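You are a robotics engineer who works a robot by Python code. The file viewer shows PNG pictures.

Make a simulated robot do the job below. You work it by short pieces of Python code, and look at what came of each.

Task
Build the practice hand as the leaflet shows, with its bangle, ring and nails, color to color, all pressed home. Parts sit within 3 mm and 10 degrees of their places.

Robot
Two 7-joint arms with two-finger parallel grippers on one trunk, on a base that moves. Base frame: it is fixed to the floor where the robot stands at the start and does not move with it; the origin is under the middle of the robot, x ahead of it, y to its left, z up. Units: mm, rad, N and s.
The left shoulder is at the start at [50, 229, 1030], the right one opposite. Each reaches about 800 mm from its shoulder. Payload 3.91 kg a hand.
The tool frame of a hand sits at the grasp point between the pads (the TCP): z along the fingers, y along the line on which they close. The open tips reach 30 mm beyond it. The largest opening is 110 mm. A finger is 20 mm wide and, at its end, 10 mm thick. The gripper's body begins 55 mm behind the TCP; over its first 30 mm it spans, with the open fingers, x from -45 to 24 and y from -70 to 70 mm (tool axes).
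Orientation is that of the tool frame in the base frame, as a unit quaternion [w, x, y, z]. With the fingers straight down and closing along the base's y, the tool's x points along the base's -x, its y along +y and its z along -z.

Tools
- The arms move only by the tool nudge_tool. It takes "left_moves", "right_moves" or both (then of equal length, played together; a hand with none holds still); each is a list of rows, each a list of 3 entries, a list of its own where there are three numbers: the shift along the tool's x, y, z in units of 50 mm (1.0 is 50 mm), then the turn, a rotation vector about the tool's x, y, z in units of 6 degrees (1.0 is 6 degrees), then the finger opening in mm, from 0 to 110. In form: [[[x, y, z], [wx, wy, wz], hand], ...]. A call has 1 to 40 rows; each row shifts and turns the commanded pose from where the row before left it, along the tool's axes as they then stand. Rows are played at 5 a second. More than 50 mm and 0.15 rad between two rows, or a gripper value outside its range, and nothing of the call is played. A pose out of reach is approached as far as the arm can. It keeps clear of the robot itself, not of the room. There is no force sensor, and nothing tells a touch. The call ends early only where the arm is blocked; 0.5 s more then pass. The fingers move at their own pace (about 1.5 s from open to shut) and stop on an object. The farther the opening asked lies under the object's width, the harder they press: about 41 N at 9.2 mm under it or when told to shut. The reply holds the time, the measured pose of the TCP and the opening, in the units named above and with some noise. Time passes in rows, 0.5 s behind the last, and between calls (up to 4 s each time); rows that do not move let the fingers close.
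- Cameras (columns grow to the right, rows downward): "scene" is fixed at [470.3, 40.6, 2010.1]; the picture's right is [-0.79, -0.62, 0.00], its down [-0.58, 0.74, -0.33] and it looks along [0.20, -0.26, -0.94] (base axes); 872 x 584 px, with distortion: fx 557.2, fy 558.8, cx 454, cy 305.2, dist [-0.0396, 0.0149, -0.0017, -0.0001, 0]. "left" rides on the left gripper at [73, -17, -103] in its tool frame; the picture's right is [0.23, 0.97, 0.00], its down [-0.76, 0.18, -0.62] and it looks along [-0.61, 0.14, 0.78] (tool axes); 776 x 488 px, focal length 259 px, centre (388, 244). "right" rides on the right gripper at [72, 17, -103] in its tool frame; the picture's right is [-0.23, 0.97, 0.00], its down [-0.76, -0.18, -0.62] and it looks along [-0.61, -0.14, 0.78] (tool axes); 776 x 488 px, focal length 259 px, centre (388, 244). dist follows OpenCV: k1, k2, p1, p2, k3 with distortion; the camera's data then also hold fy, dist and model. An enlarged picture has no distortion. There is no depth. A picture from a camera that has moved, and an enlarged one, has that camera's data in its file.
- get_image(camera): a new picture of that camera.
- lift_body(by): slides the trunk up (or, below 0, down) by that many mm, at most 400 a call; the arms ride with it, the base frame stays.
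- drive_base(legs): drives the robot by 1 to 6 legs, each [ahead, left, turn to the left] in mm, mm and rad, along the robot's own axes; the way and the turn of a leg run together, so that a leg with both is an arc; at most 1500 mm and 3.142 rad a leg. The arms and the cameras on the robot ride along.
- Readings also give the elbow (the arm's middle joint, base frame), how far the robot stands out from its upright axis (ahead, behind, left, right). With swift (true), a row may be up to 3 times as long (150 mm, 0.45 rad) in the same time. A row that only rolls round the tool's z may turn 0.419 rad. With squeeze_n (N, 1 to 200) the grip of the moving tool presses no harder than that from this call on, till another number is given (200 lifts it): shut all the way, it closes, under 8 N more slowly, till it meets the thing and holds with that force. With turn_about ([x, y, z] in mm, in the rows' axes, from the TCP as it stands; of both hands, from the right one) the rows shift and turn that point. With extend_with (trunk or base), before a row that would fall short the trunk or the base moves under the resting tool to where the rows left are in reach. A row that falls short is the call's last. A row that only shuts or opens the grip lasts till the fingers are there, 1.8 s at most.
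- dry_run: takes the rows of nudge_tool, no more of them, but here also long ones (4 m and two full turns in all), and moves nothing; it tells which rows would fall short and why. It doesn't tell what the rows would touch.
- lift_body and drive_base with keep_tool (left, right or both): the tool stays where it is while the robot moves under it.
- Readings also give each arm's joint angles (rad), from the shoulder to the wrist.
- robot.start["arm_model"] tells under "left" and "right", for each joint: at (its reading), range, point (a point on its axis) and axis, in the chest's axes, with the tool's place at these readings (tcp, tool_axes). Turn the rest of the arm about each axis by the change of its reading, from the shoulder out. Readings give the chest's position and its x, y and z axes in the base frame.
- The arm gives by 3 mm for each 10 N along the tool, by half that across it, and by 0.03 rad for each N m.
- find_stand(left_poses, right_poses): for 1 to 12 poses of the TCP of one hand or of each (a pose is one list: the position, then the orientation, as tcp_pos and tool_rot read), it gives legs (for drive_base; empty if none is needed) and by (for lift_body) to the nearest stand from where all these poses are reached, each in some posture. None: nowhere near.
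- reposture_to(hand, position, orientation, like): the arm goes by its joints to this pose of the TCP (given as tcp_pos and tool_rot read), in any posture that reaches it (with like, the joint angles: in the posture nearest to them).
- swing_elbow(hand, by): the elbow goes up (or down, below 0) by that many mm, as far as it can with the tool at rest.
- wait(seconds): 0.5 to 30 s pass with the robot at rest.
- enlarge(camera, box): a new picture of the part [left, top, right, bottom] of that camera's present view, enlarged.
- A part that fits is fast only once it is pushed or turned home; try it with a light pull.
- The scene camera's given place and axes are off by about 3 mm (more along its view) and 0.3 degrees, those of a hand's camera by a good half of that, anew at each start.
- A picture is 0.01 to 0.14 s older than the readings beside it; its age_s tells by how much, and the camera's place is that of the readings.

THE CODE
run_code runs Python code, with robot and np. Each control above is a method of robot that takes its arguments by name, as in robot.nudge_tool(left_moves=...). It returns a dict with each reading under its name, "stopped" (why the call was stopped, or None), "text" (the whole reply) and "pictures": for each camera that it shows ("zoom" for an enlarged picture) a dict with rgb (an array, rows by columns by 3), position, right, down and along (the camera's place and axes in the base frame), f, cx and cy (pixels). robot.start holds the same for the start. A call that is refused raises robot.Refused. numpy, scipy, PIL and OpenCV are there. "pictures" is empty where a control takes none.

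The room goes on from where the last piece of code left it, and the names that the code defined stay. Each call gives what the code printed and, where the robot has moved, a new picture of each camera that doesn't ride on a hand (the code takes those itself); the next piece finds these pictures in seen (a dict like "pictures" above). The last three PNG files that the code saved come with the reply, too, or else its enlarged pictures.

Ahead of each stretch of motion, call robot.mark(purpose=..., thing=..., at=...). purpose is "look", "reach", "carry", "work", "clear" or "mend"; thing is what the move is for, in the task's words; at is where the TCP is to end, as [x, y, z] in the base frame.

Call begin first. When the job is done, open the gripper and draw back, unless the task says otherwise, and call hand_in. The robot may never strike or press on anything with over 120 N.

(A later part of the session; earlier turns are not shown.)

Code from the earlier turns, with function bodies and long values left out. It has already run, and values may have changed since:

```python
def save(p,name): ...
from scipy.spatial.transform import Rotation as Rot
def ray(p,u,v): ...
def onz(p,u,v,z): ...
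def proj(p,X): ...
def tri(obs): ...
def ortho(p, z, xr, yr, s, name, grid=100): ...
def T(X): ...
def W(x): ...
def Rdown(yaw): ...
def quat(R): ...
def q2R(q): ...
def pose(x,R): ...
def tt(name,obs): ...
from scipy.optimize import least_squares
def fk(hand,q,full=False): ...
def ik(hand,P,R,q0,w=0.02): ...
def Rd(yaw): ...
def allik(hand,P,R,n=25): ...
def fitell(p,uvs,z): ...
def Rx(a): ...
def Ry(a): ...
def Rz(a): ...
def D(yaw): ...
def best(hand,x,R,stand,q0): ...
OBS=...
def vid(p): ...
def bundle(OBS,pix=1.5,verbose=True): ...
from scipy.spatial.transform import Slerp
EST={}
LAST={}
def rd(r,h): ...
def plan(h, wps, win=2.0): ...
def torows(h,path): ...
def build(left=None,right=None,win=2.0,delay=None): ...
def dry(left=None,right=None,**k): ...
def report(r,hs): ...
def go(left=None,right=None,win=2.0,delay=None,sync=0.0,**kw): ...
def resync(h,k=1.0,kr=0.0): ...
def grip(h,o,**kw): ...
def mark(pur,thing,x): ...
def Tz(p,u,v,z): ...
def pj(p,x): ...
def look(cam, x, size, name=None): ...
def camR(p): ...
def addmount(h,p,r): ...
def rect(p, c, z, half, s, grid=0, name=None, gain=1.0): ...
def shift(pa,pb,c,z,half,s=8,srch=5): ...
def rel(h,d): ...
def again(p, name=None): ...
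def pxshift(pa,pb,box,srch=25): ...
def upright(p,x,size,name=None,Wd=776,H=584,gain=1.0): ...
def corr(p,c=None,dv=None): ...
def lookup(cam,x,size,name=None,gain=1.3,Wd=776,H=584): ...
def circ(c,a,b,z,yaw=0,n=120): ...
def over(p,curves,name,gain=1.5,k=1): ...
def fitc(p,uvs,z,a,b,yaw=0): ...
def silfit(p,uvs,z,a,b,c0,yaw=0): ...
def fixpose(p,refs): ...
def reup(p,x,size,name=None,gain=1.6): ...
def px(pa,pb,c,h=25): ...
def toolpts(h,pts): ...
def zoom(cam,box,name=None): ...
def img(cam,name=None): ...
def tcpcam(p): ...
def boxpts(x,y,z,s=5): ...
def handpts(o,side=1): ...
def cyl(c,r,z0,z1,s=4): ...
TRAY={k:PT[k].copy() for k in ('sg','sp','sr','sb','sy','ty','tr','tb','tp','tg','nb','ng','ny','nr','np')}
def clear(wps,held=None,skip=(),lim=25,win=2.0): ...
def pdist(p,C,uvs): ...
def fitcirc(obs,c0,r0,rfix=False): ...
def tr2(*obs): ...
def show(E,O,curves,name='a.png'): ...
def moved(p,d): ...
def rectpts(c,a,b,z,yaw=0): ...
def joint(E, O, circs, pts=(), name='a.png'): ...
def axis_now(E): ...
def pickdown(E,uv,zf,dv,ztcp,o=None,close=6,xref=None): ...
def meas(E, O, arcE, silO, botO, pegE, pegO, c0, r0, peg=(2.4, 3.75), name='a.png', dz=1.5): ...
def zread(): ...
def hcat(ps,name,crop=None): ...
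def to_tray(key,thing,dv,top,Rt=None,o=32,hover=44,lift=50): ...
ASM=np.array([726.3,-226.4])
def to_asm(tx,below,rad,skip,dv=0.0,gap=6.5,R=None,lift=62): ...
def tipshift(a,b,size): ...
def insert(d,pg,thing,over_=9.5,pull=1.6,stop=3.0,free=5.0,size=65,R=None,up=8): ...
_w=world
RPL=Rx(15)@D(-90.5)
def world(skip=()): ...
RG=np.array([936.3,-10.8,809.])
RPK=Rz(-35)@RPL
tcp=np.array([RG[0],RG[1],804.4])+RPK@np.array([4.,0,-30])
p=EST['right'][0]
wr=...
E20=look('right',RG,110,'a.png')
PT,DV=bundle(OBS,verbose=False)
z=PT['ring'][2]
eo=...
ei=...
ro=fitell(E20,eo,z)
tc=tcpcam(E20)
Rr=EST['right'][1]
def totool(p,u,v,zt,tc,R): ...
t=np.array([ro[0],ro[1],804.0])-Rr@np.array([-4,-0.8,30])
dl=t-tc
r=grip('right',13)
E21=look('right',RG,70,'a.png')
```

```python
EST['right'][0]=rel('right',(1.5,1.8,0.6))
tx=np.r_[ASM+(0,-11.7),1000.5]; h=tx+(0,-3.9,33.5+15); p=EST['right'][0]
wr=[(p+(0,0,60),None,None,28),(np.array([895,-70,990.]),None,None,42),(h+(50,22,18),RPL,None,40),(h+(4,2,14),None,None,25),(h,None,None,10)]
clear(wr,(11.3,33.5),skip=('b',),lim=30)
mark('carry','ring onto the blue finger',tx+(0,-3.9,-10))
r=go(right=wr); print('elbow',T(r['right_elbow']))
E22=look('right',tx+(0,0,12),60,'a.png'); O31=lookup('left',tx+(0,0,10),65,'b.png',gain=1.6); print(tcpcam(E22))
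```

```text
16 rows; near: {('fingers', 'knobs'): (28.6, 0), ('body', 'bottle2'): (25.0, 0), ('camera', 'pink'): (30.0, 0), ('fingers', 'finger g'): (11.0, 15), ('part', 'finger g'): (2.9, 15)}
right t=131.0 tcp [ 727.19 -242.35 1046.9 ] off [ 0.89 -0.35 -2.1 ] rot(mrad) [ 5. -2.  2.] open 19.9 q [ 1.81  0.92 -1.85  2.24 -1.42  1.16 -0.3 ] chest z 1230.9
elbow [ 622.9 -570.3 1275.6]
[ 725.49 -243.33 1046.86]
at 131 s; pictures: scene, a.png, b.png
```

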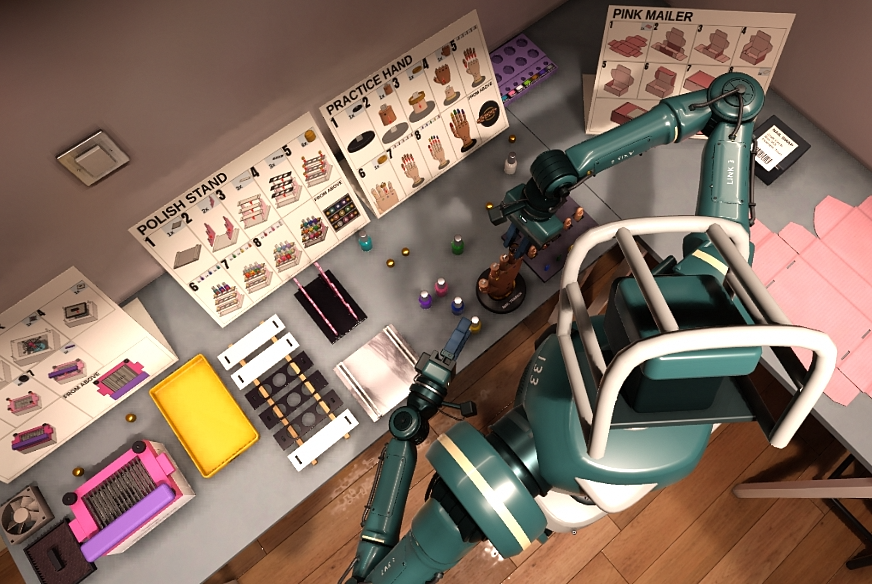

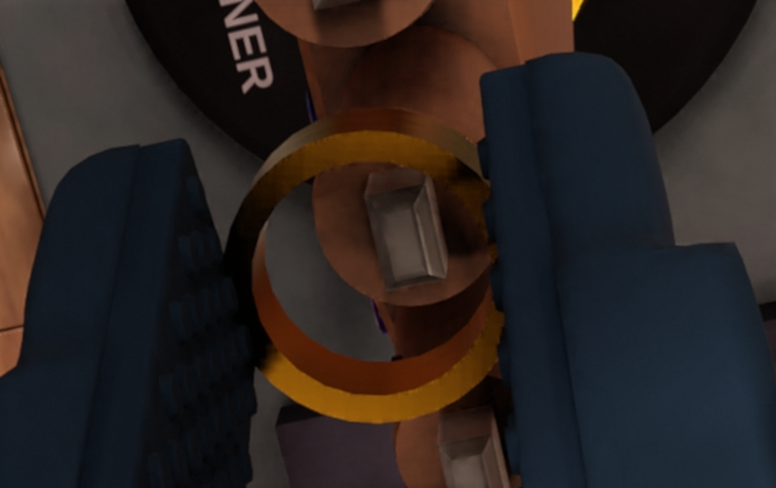

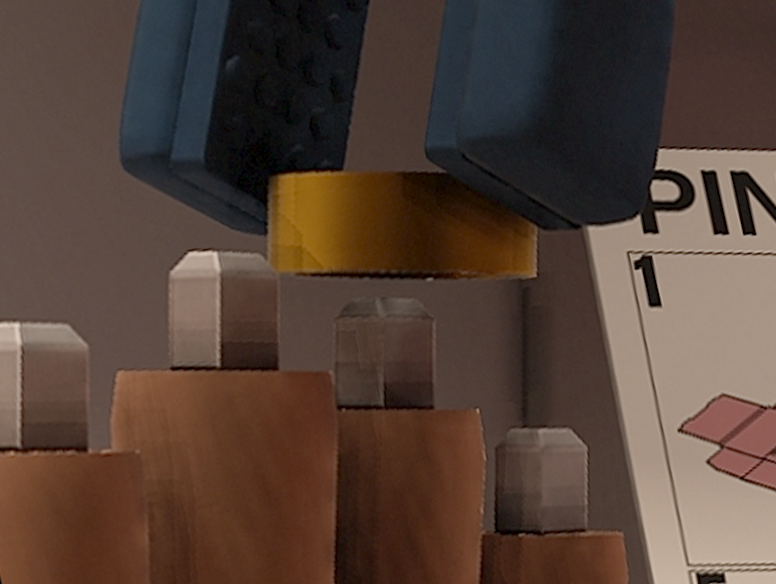

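```python
def ringfit(E,O,outE,inE,silO,topO,segE,pegO,segR,c0):
    def f(x):
        E2=moved(E,x[:3]); res=[x[:3]/1.0]
        Co=circ(x[3:5],x[6],x[6],x[5],n=90); Ci=circ(x[3:5],x[7],x[7],x[5],n=90)
        res+=[np.array(pdist(E2,Co,outE))/2,np.array(pdist(E2,Ci,inE))/2]
        q=pj(O,Co); res.append([(q[:,0].min()-silO[0])/1.5,(q[:,0].max()-silO[1])/1.5,(q[:,1].min()-topO)/2])
        S=circ(x[8:10],x[11],x[11],x[10]-1.5,n=90); res.append(np.array(pdist(E2,S,segE))/2); res.append([(x[11]-8.2)/0.3])
        K=x[8:11]+np.array([(2.4,3.75,0),(-2.4,3.75,0),(-2.4,-3.75,0)])
        for uv,k in zip(pegO,(0,1,2)):
            if uv: res.append((pj(O,K[k])[0]-uv)/1.5)
        if segR: res.append([(pj(O,S)[:,0].max()-segR)/2])
        return np.concatenate(res)
    x0=np.r_[0,0,0,c0+(0,0,15),11.3,8.8,c0,8.2]
    s=least_squares(lambda d:f(x0+d),np.zeros(len(x0)),loss='soft_l1',f_scale=1.5); x=x0+s.x
    print('cam',x[:3],'rms',round(float(np.sqrt(np.mean(s.fun**2))),2),'ring',x[3:8],'seg',x[8:12],'move',x[8:11]-x[3:6])
    show(moved(E,x[:3]),O,[circ(x[3:5],x[6],x[6],x[5]),circ(x[3:5],x[7],x[7],x[5]),circ(x[8:10],x[11],x[11],x[10]-1.5),rectpts(x[8:10],2.4,3.75,x[10])])
    return x
x=ringfit(E22,O31,[(225,280),(240,210),(285,157),(360,130),(430,141),(478,172),(265,372),(310,408),(380,423),(450,408),(495,365)],
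 [(252,275),(268,215),(310,177),(365,161),(420,170),(465,200),(275,345),(320,383),(380,395),(440,381),(480,345)],(269,537),171,
 [(313,205),(322,252),(350,285),(400,305),(450,298),(485,272)],[(335,408),(384,408),(436,409)],484,tx)
```

```text
cam [-0.23 -0.02 -0.19] rms 0.59 ring [ 725.24 -238.74 1019.93   11.26    9.14] seg [ 727.15 -239.01 1000.76    8.26] move [  1.92  -0.26 -19.16]
at 131 s; pictures: a.png
```

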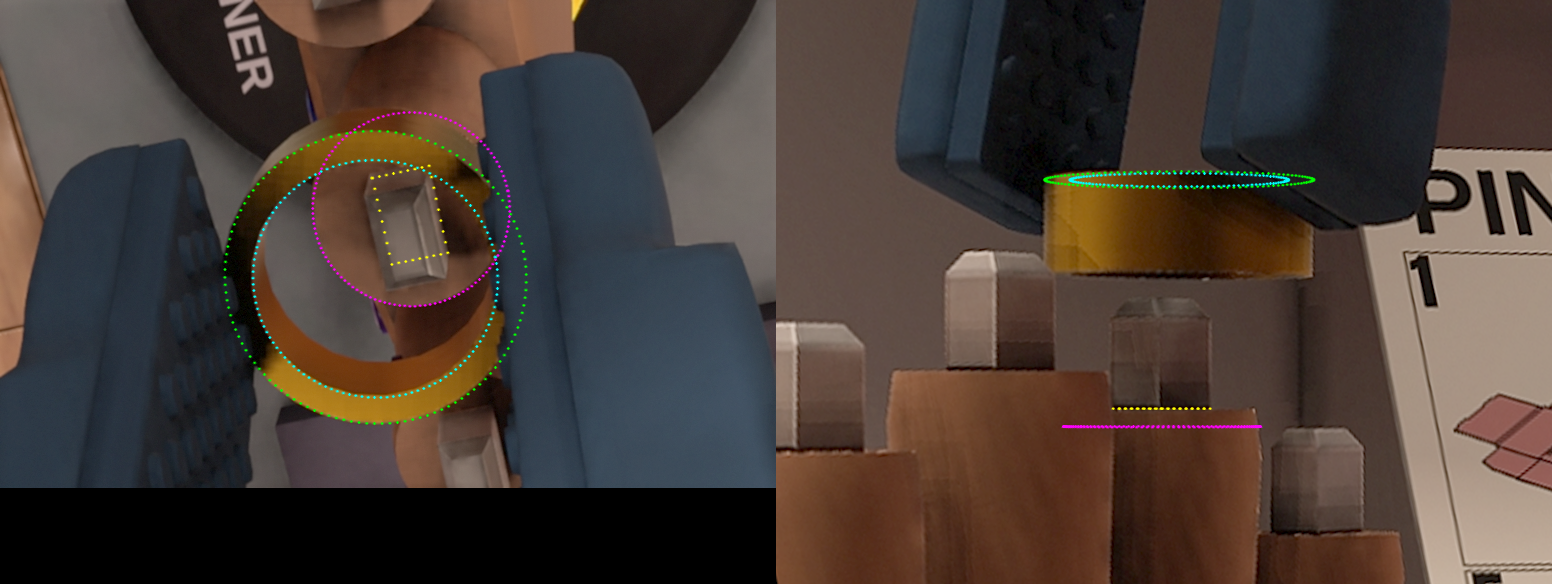

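```python
p0=EST['right'][0].copy(); z0=zread()
r=go(right=[(p0+(1.9,-0.15,-4),None,None,4,1.0),(p0+(1.9,-0.15,-16),None,None,5)],win=1.0)
O32=lookup('left',tx+(0,0,0),65,'a.png',gain=1.6); E23=look('right',tx+(0,0,0),60,'b.png'); print(zread()-z0)
```

```text
right t=132.4 tcp [ 729.39 -242.58 1030.3 ] off [ 1.19 -0.43 -2.7 ] rot(mrad) [ 6. -1.  2.] open 19.9 q [ 1.78  0.92 -1.87  2.22 -1.46  1.13 -0.31] chest z 1230.9
-16.0
at 132 s; pictures: scene, a.png, b.png
```

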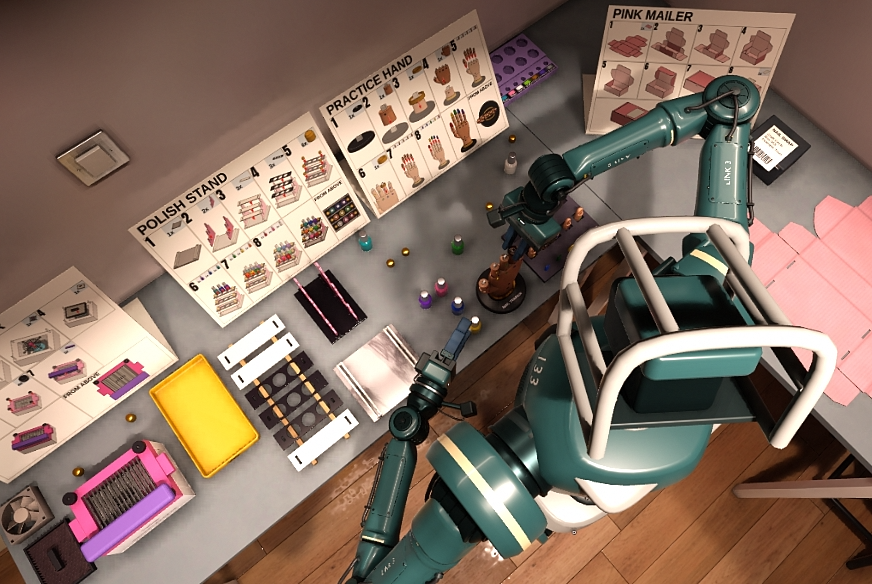

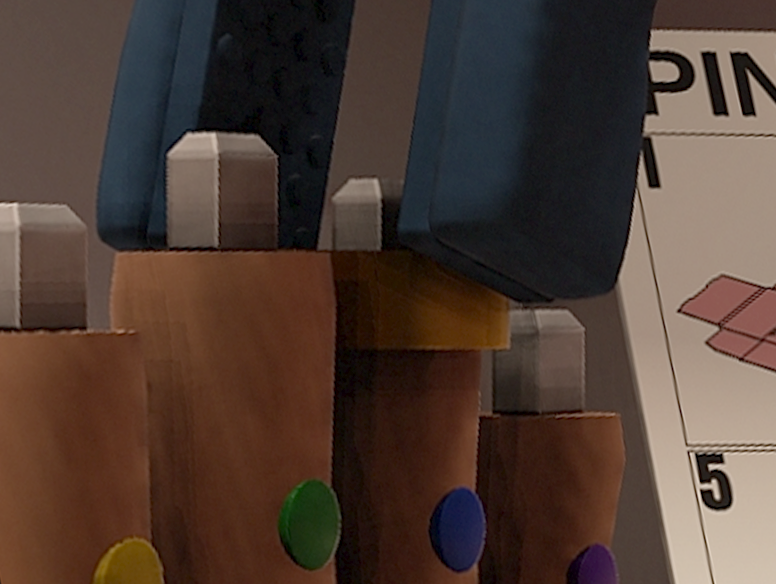

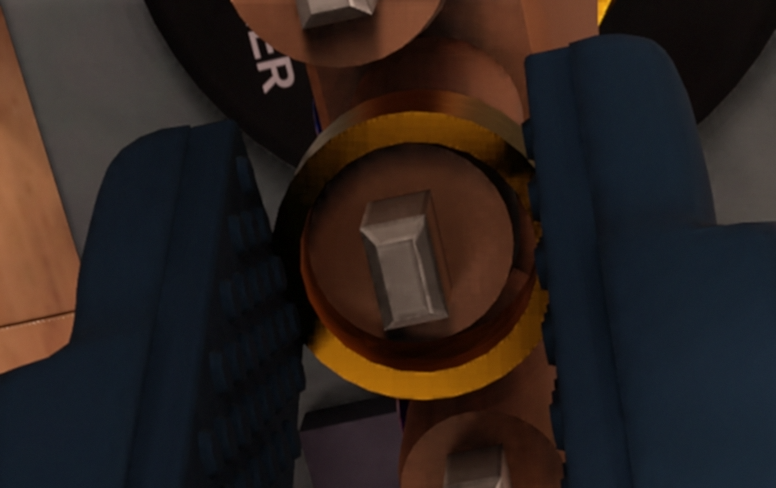

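```python
r=go(right=[(p0+(1.9,0.3,-36),None,None,7)],win=1.0); lag=zread()-z0+36; print('lag',lag)
if lag<3:
    mark('work','ring pressed down on the palm',p0+(1.9,0.7,-55))
    r=go(right=[(p0+(1.9,0.7,-52),None,None,7),(p0+(1.9,0.7,-58),None,None,4)],win=1.0); print(zread()-z0)
O33=lookup('left',tx+(0,0,-35),65,'a.png',gain=1.8)
```

```text
right t=133.5 tcp [ 729.1  -242.65 1013.2 ] off [ 0.9  -0.95  0.2 ] rot(mrad) [ 6. -1.  2.] open 19.9 q [ 1.76  0.9  -1.92  2.22 -1.51  1.09 -0.3 ] chest z 1233.2
lag 2.150000000000091
right t=134.8 tcp [ 728.83 -241.89  992.5 ] off [ 0.63 -0.59  1.5 ] rot(mrad) [ 4. -1.  5.] open 19.9 q [ 1.71  0.89 -1.94  2.21 -1.58  1.05 -0.29] chest z 1233.2
-54.75
at 135 s; pictures: scene, a.png
```

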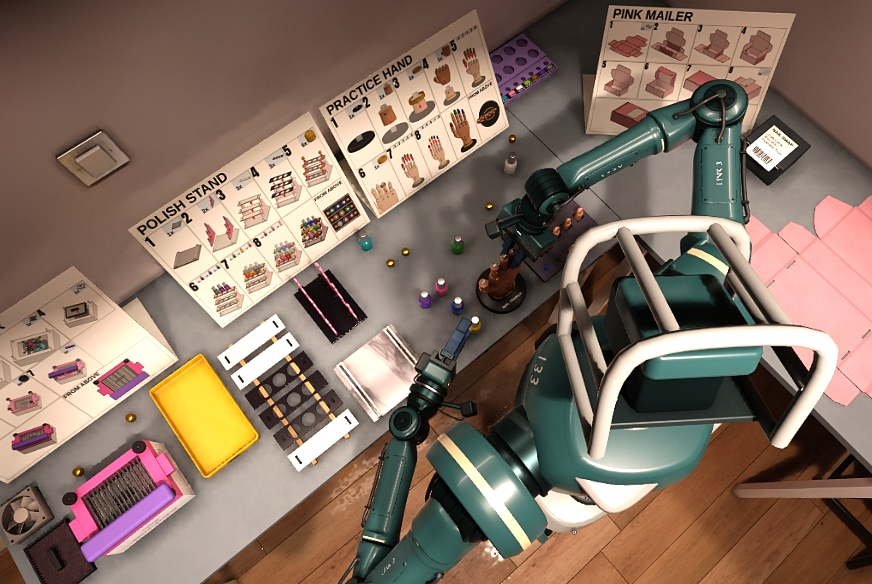

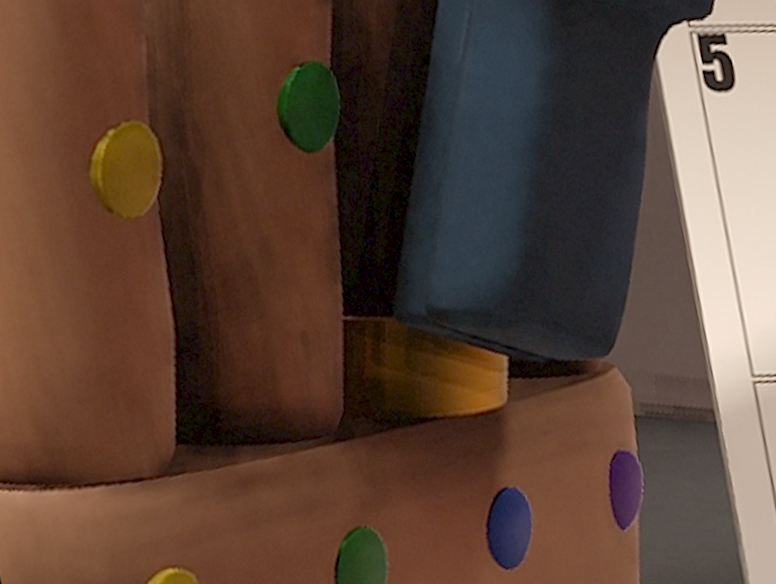

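```python
r=go(right=[(p0+(1.9,0.7,-64.5),None,None,4),(p0+(1.9,0.7,-64.5),None,None,4,0.8)],win=1.0); b=lookup('left',tx+(0,0,-35),65,gain=1.8); print(zread()-z0)
r=go(right=[(p0+(1.9,0.7,-53.3),None,None,5)],win=1.0); c=lookup('left',tx+(0,0,-35),65,gain=1.8); print(zread()-z0)
hcat([O33,b,c],'a.png',(200,700))
```

```text
right t=136.0 tcp [ 729.09 -241.21  992.3 ] off [0.89 0.09 7.8 ] rot(mrad) [ 4. -4.  5.] open 19.8 q [ 1.7   0.89 -1.94  2.2  -1.58  1.05 -0.29] chest z 1232.2
-55.75
right t=137.0 tcp [ 729.23 -241.39  995.6 ] off [ 1.03 -0.09 -0.1 ] rot(mrad) [-1.  2.  6.] open 19.6 q [ 1.71  0.89 -1.93  2.21 -1.57  1.07 -0.29] chest z 1231.2
-51.649999999999864
at 137 s; pictures: scene, a.png
```

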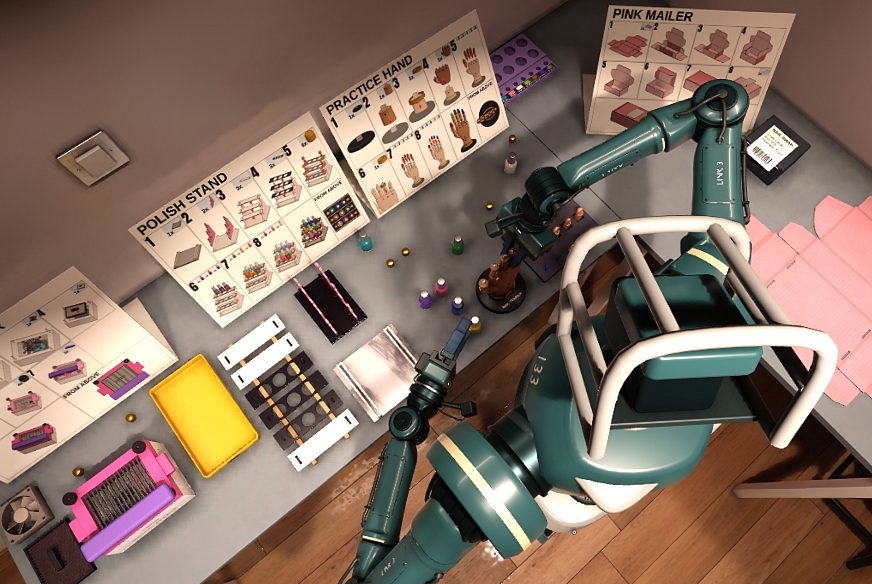

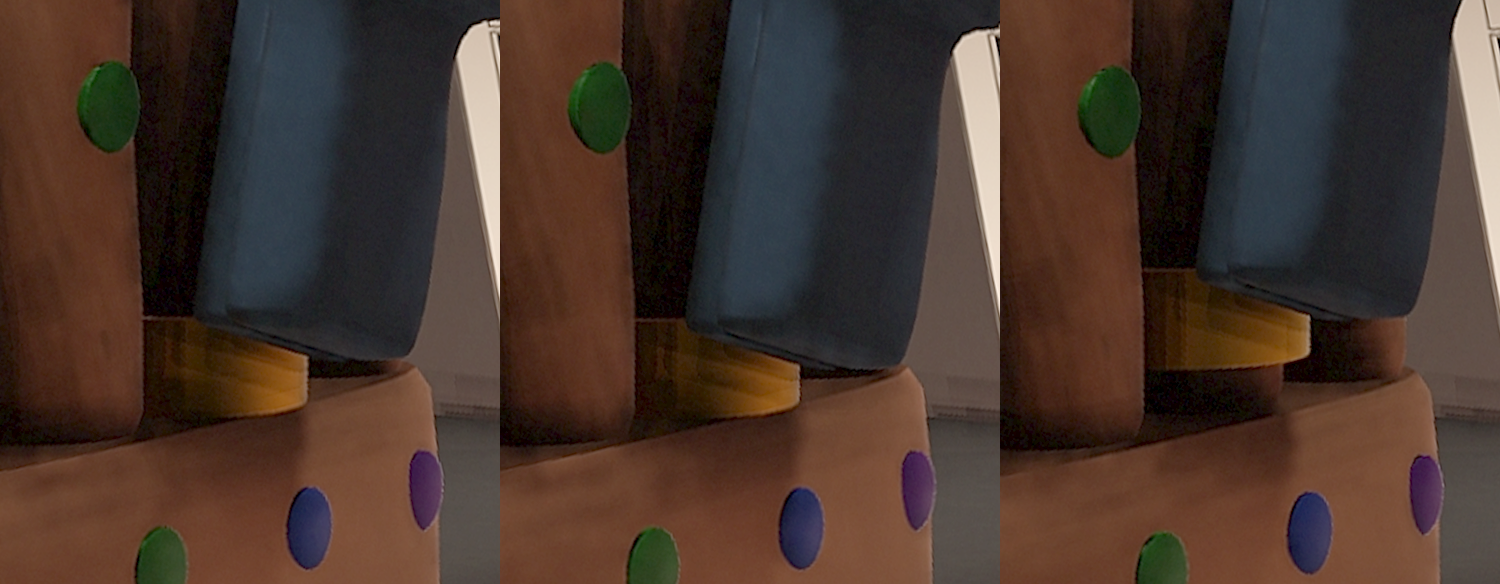

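```python
seat=p0+(1.9,0.7,-57.6)
mark('work','ring pressed home again',seat)
r=go(right=[(seat+(0,0,9),None,None,6),(seat+(0,0,1),None,None,6),(seat-(0,0,10.8),None,None,4),(seat-(0,0,10.8),None,None,4,1.0)],win=1.0); b=lookup('left',tx+(0,0,-35),65,gain=1.8); print(zread()-z0)
r=go(right=[(seat+(0,0,1.0),None,None,5)],win=1.0); c=lookup('left',tx+(0,0,-35),65,gain=1.8); print(zread()-z0)
hcat([O33,b,c],'a.png',(200,700))
```

```text
right t=138.7 tcp [ 729.23 -240.47  990.1 ] off [1.03 0.83 9.5 ] rot(mrad) [ 8. -5.  7.] open 20.2 q [ 1.69  0.89 -1.93  2.2  -1.59  1.05 -0.29] chest z 1232.7
-57.649999999999864
right t=139.8 tcp [ 728.52 -241.85  991.8 ] off [ 0.32 -0.55 -0.6 ] rot(mrad) [-1.  3.  4.] open 20.2 q [ 1.7   0.89 -1.93  2.2  -1.58  1.07 -0.29] chest z 1231.8
-54.69999999999993
at 140 s; pictures: scene, a.png
```

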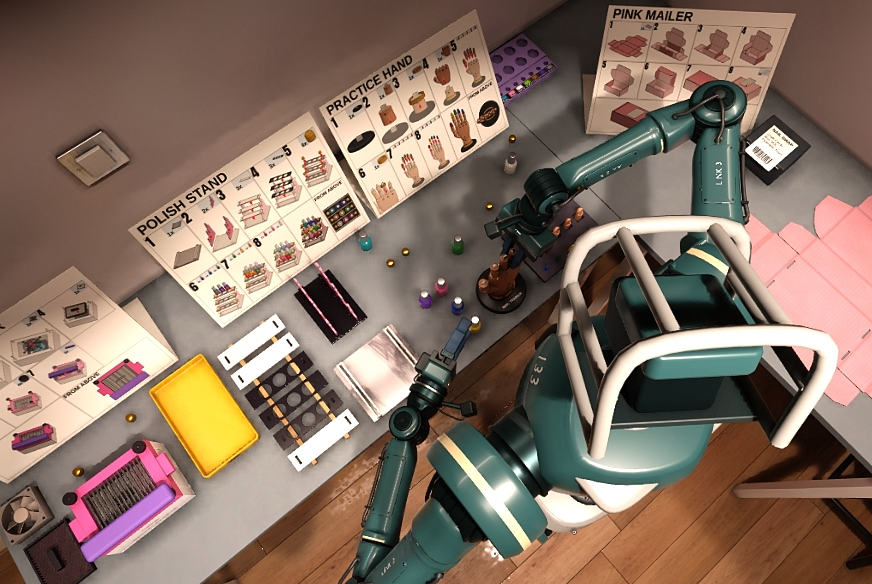

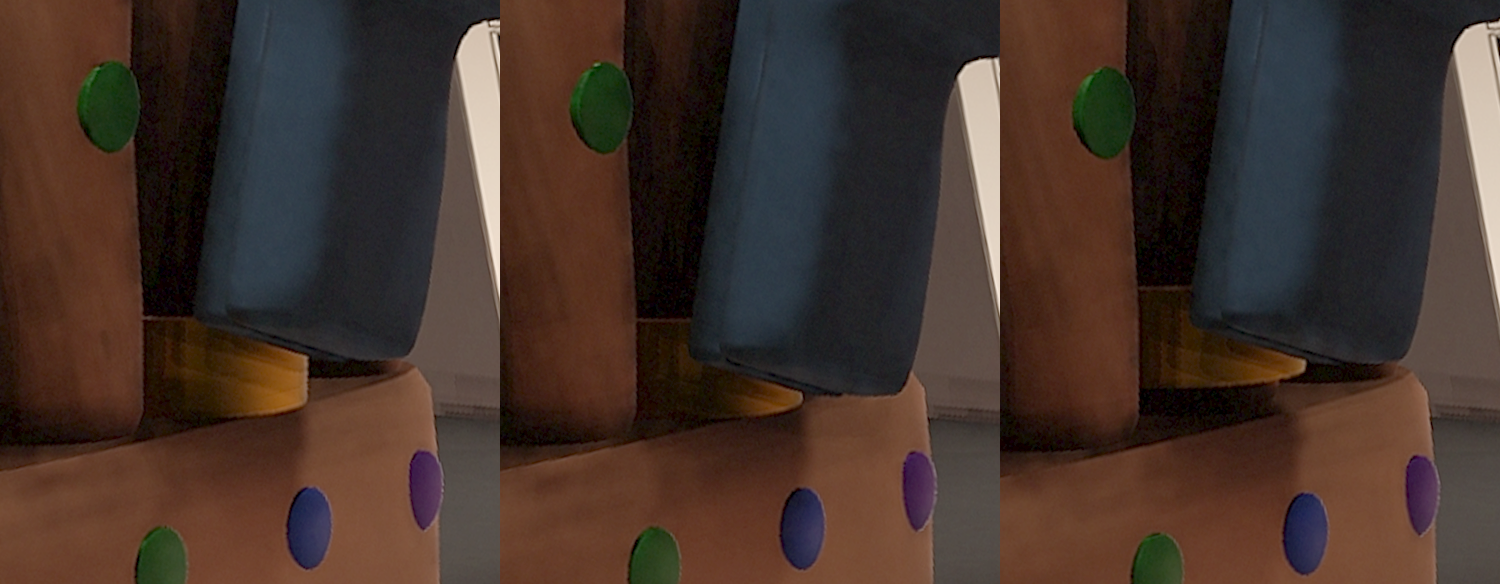

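```python
mark('carry','ring laid on the palm',seat-(0,0,2))
r=go(right=[(seat-(0,0,2.6),None,None,5)],win=1.0)
mark('clear','ring',rel('right',(0,0,70)))
r=grip('right',33)
for k in ('ty','tr','tb','tp','tg'): TRAY[k]=PT[k]+(2.5,0,0); print(k,TRAY[k])
RT_=D(-101.3)
x=TRAY['tr']; p=EST['right'][0]; t=np.array([x[0],x[1],887.])
wr=[(p+(0,0,72),None,None,30),(np.array([748,-350,1050.]),RT_,33,40),(t+(0,-4,50),None,33,42),(t,None,33,22)]
clear(wr+[(t-(0,0,42),None,30,20)],None,skip=('tr',),lim=35)
```

```text
right t=140.5 tcp [ 729.04 -240.51  988.5 ] off [ 0.84  0.79 -0.3 ] rot(mrad) [0. 1. 4.] open 20.2 q [ 1.69  0.89 -1.93  2.2  -1.59  1.06 -0.29] chest z 1231.9
right t=141.1 tcp [ 729.68 -242.01  987.9 ] off [ 1.48 -0.71 -0.9 ] rot(mrad) [0. 1. 4.] open 33.1 q [ 1.69  0.89 -1.93  2.2  -1.59  1.06 -0.29] chest z 1231.9
ty [ 747.87 -341.39  827.19]
tr [ 748.7  -379.47  823.3 ]
tb [ 749.31 -417.65  828.76]
tp [ 749.98 -456.15  824.62]
tg [ 750.06 -494.13  830.24]
15 rows; near: {('fingers', 'palm'): (4.1, 0), ('body', 'finger b'): (34.5, 0), ('fingers', 'finger b'): (5.0, 2), ('fingers', 'finger p'): (26.8, 4), ('camera', 'finger p'): (33.6, 11), ('fingers', 'tb'): (19.0, 13), ('camera', 'palm'): (27.3, 14), ('fingers', 'ty'): (19.2, 12), ('fingers', 'ng'): (14.1, 14)}
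at 141 s; pictures: scene
```

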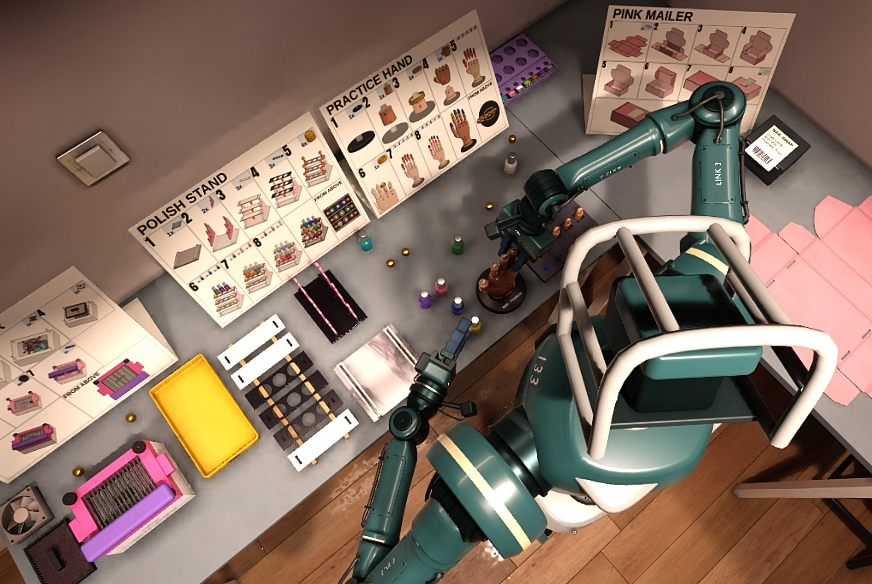

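```python
mark('reach','red fingertip',(x[0],x[1],845))
r=go(right=wr)
E24=look('right',x,110,'a.png'); O34=lookup('left',(727,-215,975),130,'b.png',gain=1.6); O35=lookup('left',x+(0,0,5),70,'c.png'); print(tcpcam(E24))
```

```text
right t=144.1 tcp [ 749.86 -377.86  885.4 ] off [ 1.16  1.62 -1.6 ] rot(mrad) [-1.  1. -0.] open 33.1 q [ 1.59  1.02 -2.14  2.01 -1.82  1.07 -0.34] chest z 1230.7
[ 747.91 -377.79  885.1 ]
at 144 s; pictures: scene, a.png, b.png, c.png
```

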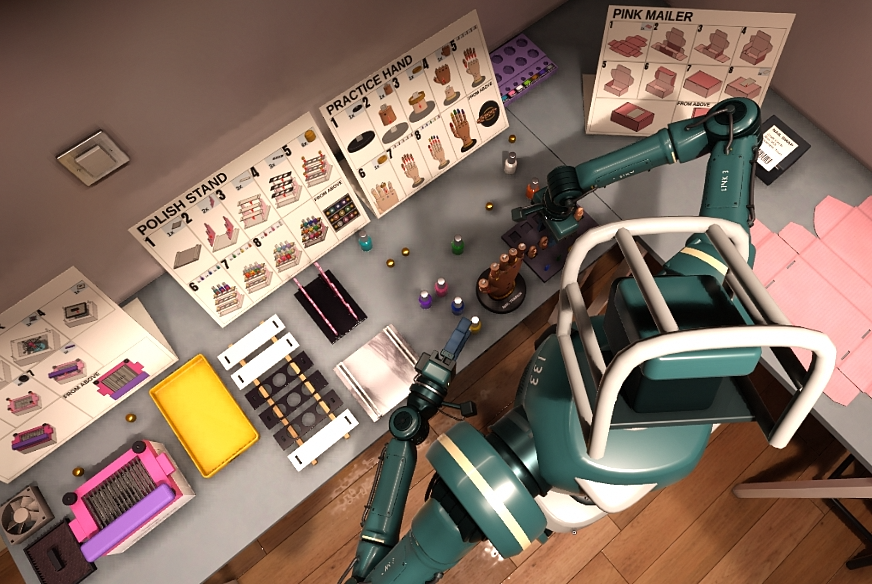

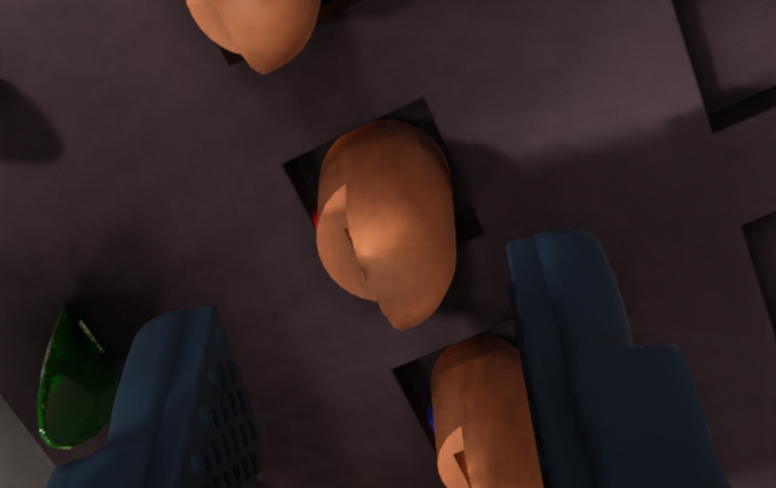

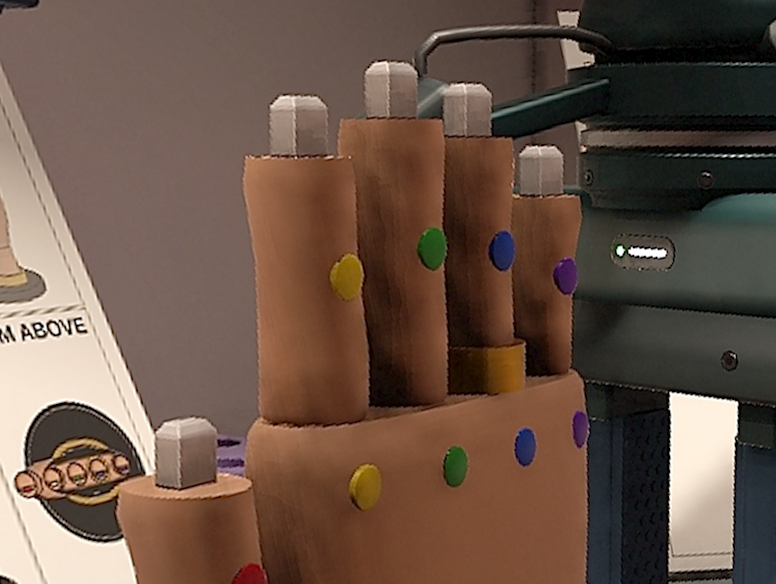

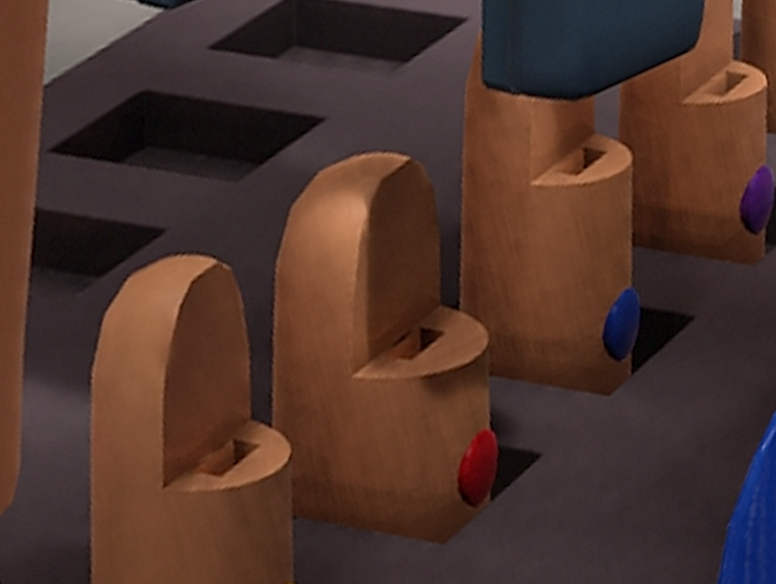

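```python
print('pocket',0.5*(Tz(E24,284,163,810)+Tz(E24,482,233,810)),'ledge',silfit(E24,[(345,184),(326,203),(316,235),(327,272),(350,293),(375,300)],823.3,9.6,9.6,x[:2]),'foot',silfit(E24,[(322,165),(345,135),(385,119),(420,128),(445,155)],807,9.6,9.6,x[:2]))
r=pickdown(E24,(383,198),810,0.0,845,30,7,x); del TRAY['tr']
E25=look('right',x,80,'a.png')
tx=np.r_[ASM+(-0.6,63),960.]
p=EST['right'][0]; h=tx+(0.0,-0.5,40.5+7)
RTP=D(-102.4)
wr=[(p+(0,0,50),None,None,25),(np.array([790,-335,985.]),None,None,40),(h+(58,-8,16),RTP,None,42),(h+(8,6,10),None,None,22),(h,None,None,9)]
clear(wr,(10,41),skip=('r',),lim=30)
```

```text
pocket [ 748.86 -378.29  810.  ] ledge (array([ 748.35, -378.49]), 0.09) foot (array([ 749.55, -377.08]), 0.32)
feature [ 748.65 -378.08  810.  ] shift [ 1.44 -0.09]
right t=145.6 tcp [ 750.85 -380.5   843.7 ] off [ 2.16 -1.03 -1.3 ] rot(mrad) [-1.  1. -0.] open 29.9 q [ 1.49  0.98 -2.15  1.93 -1.88  0.99 -0.33] chest z 1230.7
right t=146.1 tcp [ 750.85 -380.5   843.7 ] off [ 2.16 -1.03 -1.3 ] rot(mrad) [-1.  1. -0.] open 18.8 q [ 1.49  0.98 -2.15  1.93 -1.88  0.99 -0.33] chest z 1230.7
15 rows; near: {('fingers', 'ty'): (16.3, 0), ('camera', 'palm'): (27.3, 1), ('part', 'ty'): (16.7, 2), ('fingers', 'tb'): (17.3, 1), ('fingers', 'finger p'): (23.0, 7), ('fingers', 'finger b'): (21.8, 8), ('fingers', 'finger g'): (19.5, 9), ('fingers', 'finger y'): (5.2, 14), ('part', 'finger y'): (7.3, 14)}
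at 146 s; pictures: scene, a.png
```

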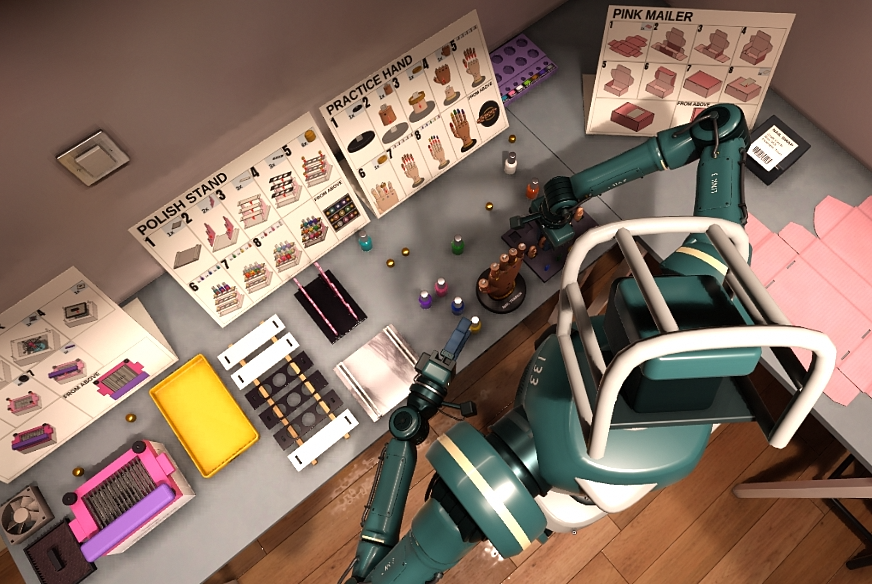

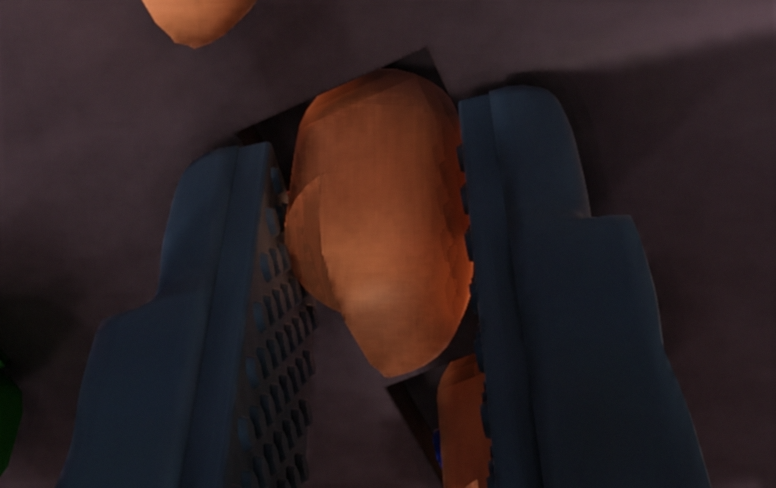

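```python
mark('carry','red fingertip onto the thumb',tx+(0,0,31))
r=go(right=wr)
E26=look('right',tx+(0,0,10),70,'a.png'); O36=lookup('left',tx+(0,0,12),70,'b.png',gain=1.6); print(tcpcam(E26))
```

```text
right t=149.5 tcp [ 729.   -164.11 1007.9 ] off [ 3.3  -0.21  0.4 ] rot(mrad) [ 0. -3.  3.] open 18.7 q [ 1.77  0.44 -1.9   2.06 -1.52  1.28  0.23] chest z 1231.6
[ 726.59 -164.47 1008.  ]
at 150 s; pictures: scene, a.png, b.png
```

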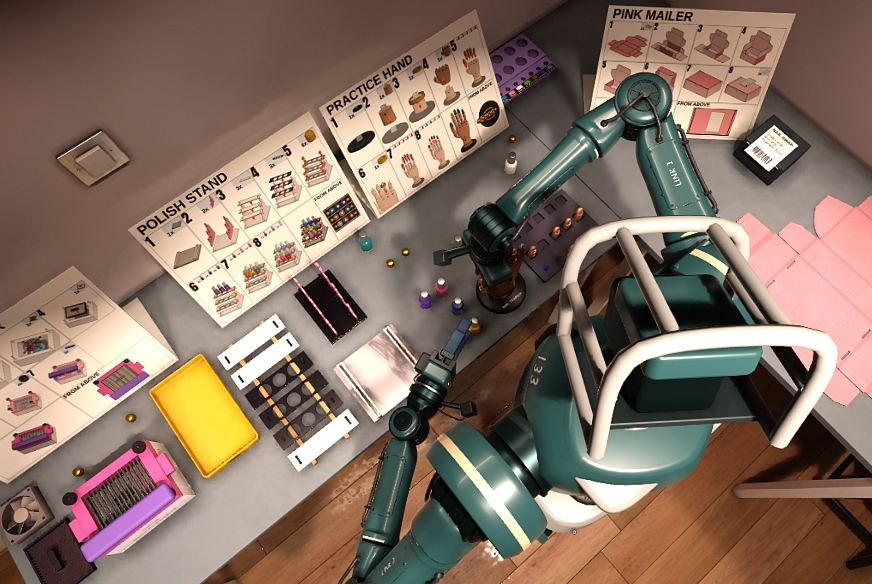

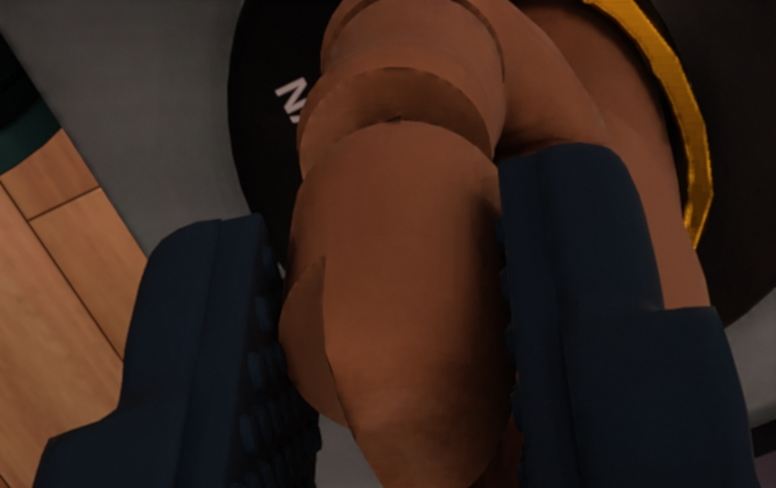

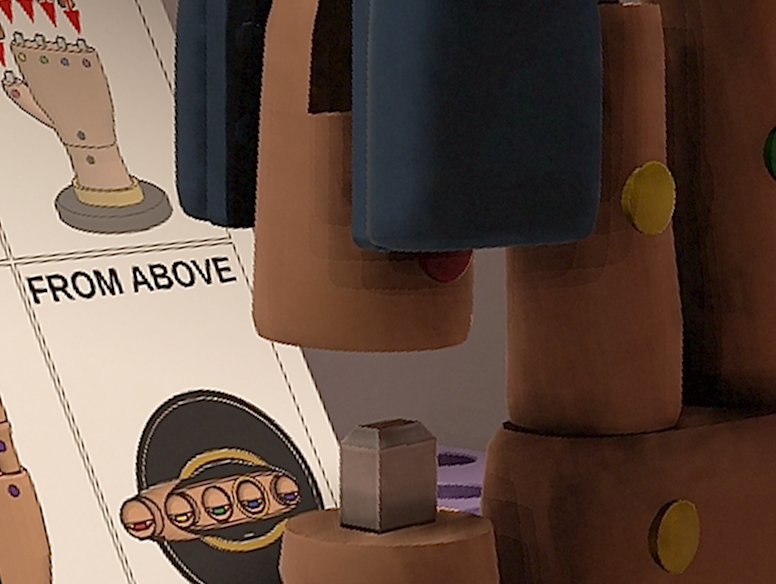

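```python
def meas(E,O,arcE,silO,botO,pegE,pegO,c0,r0,peg=(2.4,3.75),name='b.png',dz=1.5,rimE=None,rt=8.0):
    a,b=peg; cor=np.array([(a,b,0),(-a,b,0),(-a,-b,0)])
    def f(x):
        E2=moved(E,x[:3]); res=[x[:3]/1.0]
        C=circ(x[3:5],x[6],x[6],x[5]+dz,n=90); res.append(np.array(pdist(E2,C,arcE))/2)
        q=pj(O,C); res.append([(q[:,0].min()-silO[0])/1.5,(q[:,0].max()-silO[1])/1.5])
        res.append([(pj(O,circ(x[3:5],x[6]-0.5,x[6]-0.5,x[5],n=90))[:,1].max()-botO)/2,(x[6]-r0)/1.0])
        K=x[7:10]+cor@Rz(x[10]).T; res.append([x[10]/1.5,(x[11]-rt)/0.5])
        for uv,k in zip(pegE,(1,0)):
            if uv: res.append((pj(E2,K[k])[0]-uv)/1.5)
        for uv,k in zip(pegO,(0,1,2)):
            if uv: res.append((pj(O,K[k])[0]-uv)/1.5)
        if rimE: res.append(np.array(pdist(E2,circ(x[7:9],x[11],x[11],x[9],n=90),rimE))/3)
        return np.concatenate(res)
    c0=np.array(c0,float); x0=np.r_[0,0,0,c0+(0,0,15),r0,c0,0,rt]
    s=least_squares(lambda d:f(x0+d),np.zeros(len(x0)),loss='soft_l1',f_scale=1.5); x=x0+s.x
    print('cam offset',x[:3],'rms',round(float(np.sqrt(np.mean(s.fun**2))),2),'part',x[3:7],'peg',x[7:12],'move',x[7:10]-x[3:6])
    if name: show(moved(E,x[:3]),O,[circ(x[3:5],x[6],x[6],x[5]+dz),rectpts(x[7:9],a,b,x[9],x[10])]+([circ(x[7:9],x[11],x[11],x[9])] if rimE else []),name)
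    return x[7:10]-x[3:6],x[7:10]
d,pg=meas(E26,O36,[(296,200),(318,160),(360,129),(405,121),(450,129),(490,158)],(252,473),352,[None,(400,116)],[(341,525),(380,532),(436,521)],tx-(0,0,9),9.9,rimE=[(325,100),(355,75),(395,67),(440,77),(475,105),(491,145)],rt=9.5)
```

```text
cam offset [ 0.11  0.26 -0.12] rms 0.3 part [ 727.84 -162.33  967.76    9.99] peg [ 726.19 -164.01  950.69    0.25    9.47] move [ -1.64  -1.68 -17.07]
at 150 s; pictures: b.png
```

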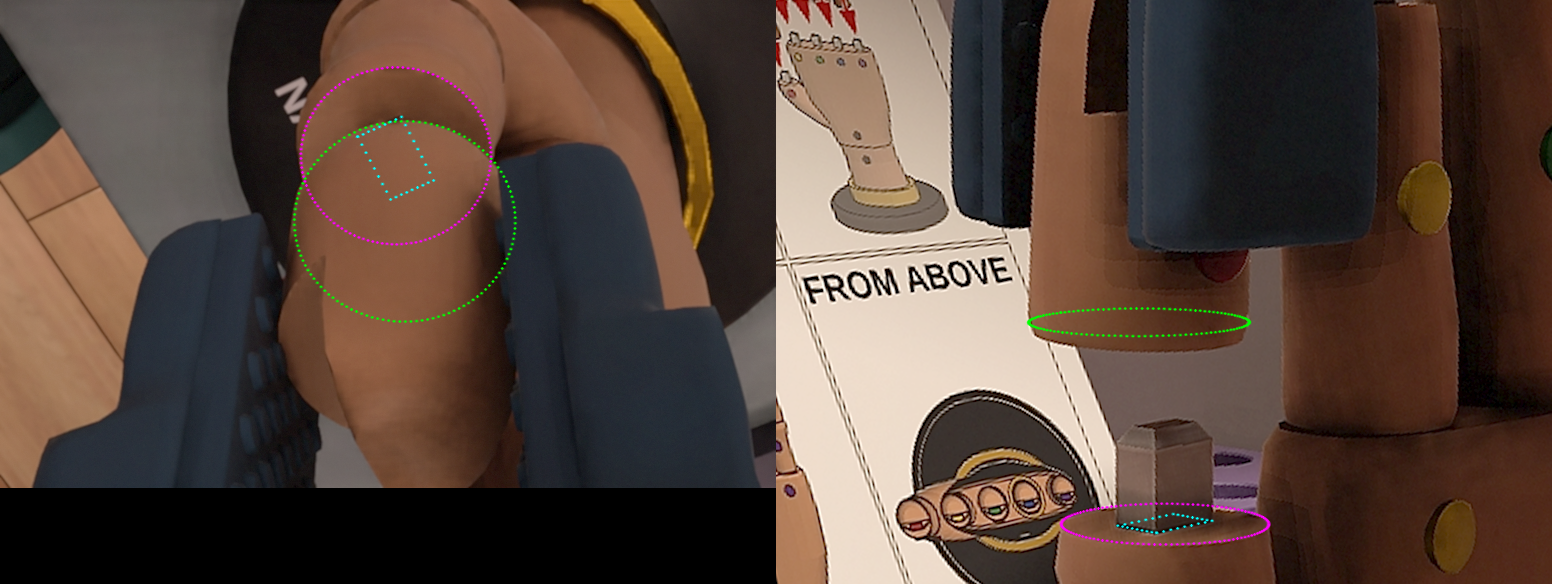

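```python
insert(d+(0,0,0.2),pg,'red fingertip',over_=9.0)
```

```text
right t=150.9 tcp [ 726.64 -165.04  993.8 ] off [2.59 0.55 0.17] rot(mrad) [ 3. -8. -2.] open 18.7 q [ 1.75  0.44 -1.92  2.07 -1.57  1.26  0.24] chest z 1231.5
lag -0.7
right t=152.1 tcp [ 725.97 -163.85  988.7 ] off [1.92 1.73 7.07] rot(mrad) [ 6. -8.  3.] open 18.7 q [ 1.73  0.43 -1.92  2.06 -1.58  1.25  0.24] chest z 1232.2
gap was 4.71 0.83
right t=153.3 tcp [ 726.2  -165.34  992.7 ] off [2.14 0.24 0.47] rot(mrad) [ 0. -3. -0.] open 18.7 q [ 1.74  0.44 -1.91  2.06 -1.56  1.26  0.23] chest z 1231.9
rise under pull (np.float64(3.596095603209027), 0.89)
at 153 s; pictures: scene, a.png
```

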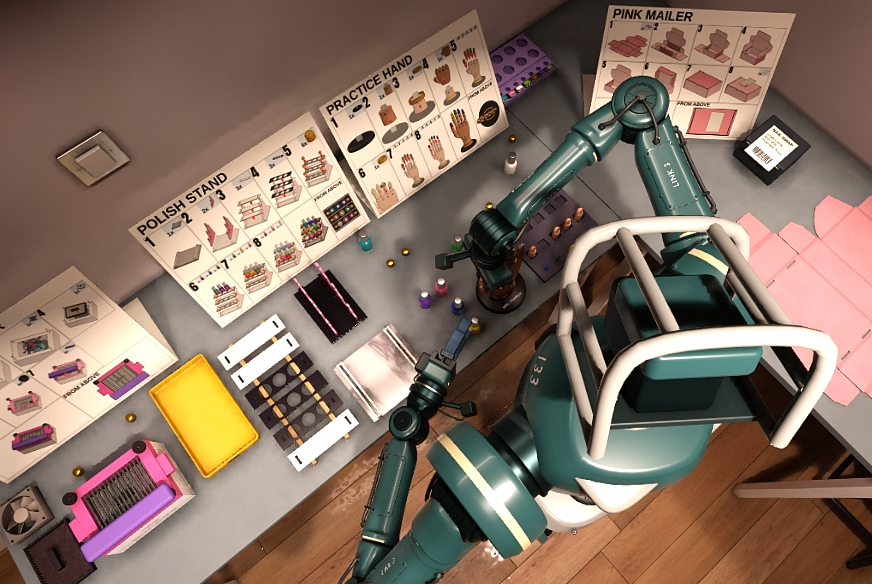

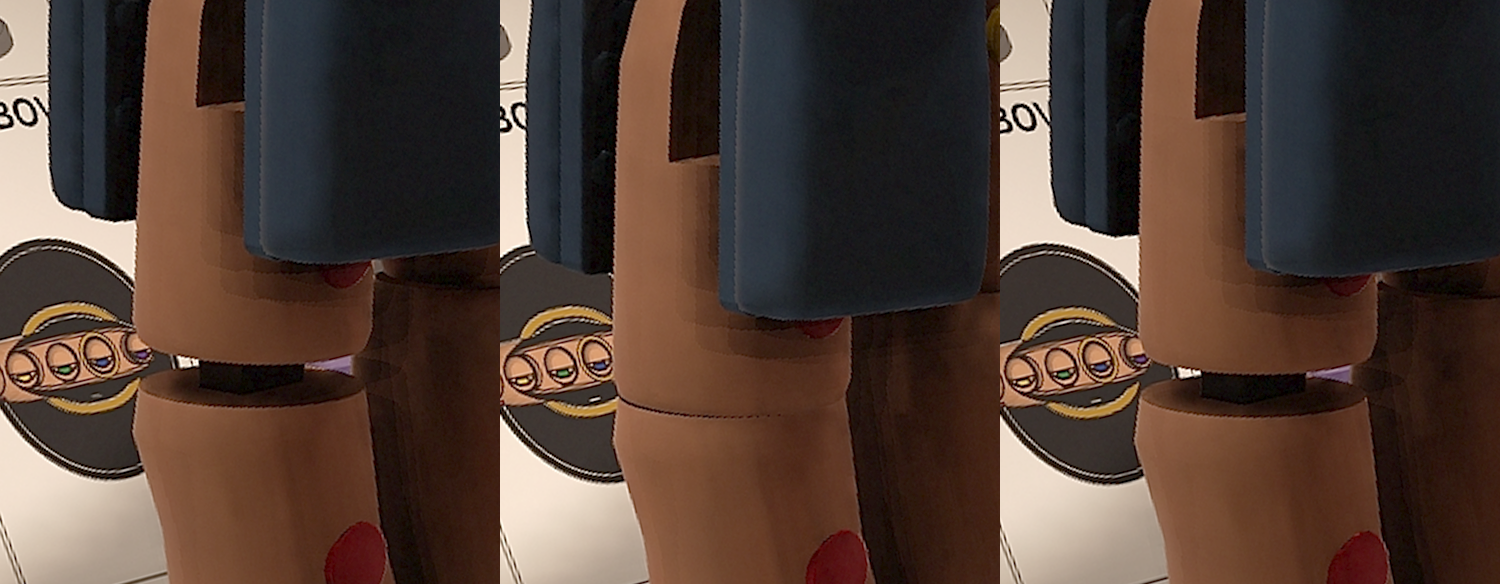

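```python
a,b,c=LAST['pics']
print('gap at pull',pxshift(b,c,(270,330,330,395),60),'ref',pxshift(b,c,(270,425,500,580),60))
seat=LAST['seat']+(0,0,1.6-3.35); LAST['seat']=seat; lk=pg+(0,0,8)
mark('mend','red fingertip pressed home again',seat)
go(right=[(seat+(0,0,12),None,None,6),(seat+(0,0,12),None,None,6,0.5),(seat+(0,0,2),None,None,6),(seat-(0,0,5.0),None,None,4),(seat-(0,0,5.0),None,None,4,0.8)],win=1.0); b=lookup('left',lk,65,gain=1.6)
go(right=[(seat+(0,0,1.3),None,None,5)],win=1.0); c2=lookup('left',lk,65,gain=1.6)
print('rise',tipshift(c2,b,65))
hcat([c,b,c2],'a.png',(140,640))
```

```text
gap at pull (array([ 25.12, -40.45]), 0.96) ref (array([20.03, -2.2 ]), 0.98)
right t=154.9 tcp [ 726.08 -166.19  989.6 ] off [ 2.02 -0.6   5.72] rot(mrad) [ 1. -4. -0.] open 18.7 q [ 1.73  0.44 -1.92  2.06 -1.57  1.26  0.24] chest z 1233.3
right t=155.9 tcp [ 726.25 -166.97  988.6 ] off [ 2.2  -1.38 -1.58] rot(mrad) [6. 0. 3.] open 18.7 q [ 1.75  0.44 -1.93  2.06 -1.55  1.24  0.23] chest z 1229.7
rise (np.float64(0.36867579387635296), 0.96)
at 156 s; pictures: scene, a.png
```

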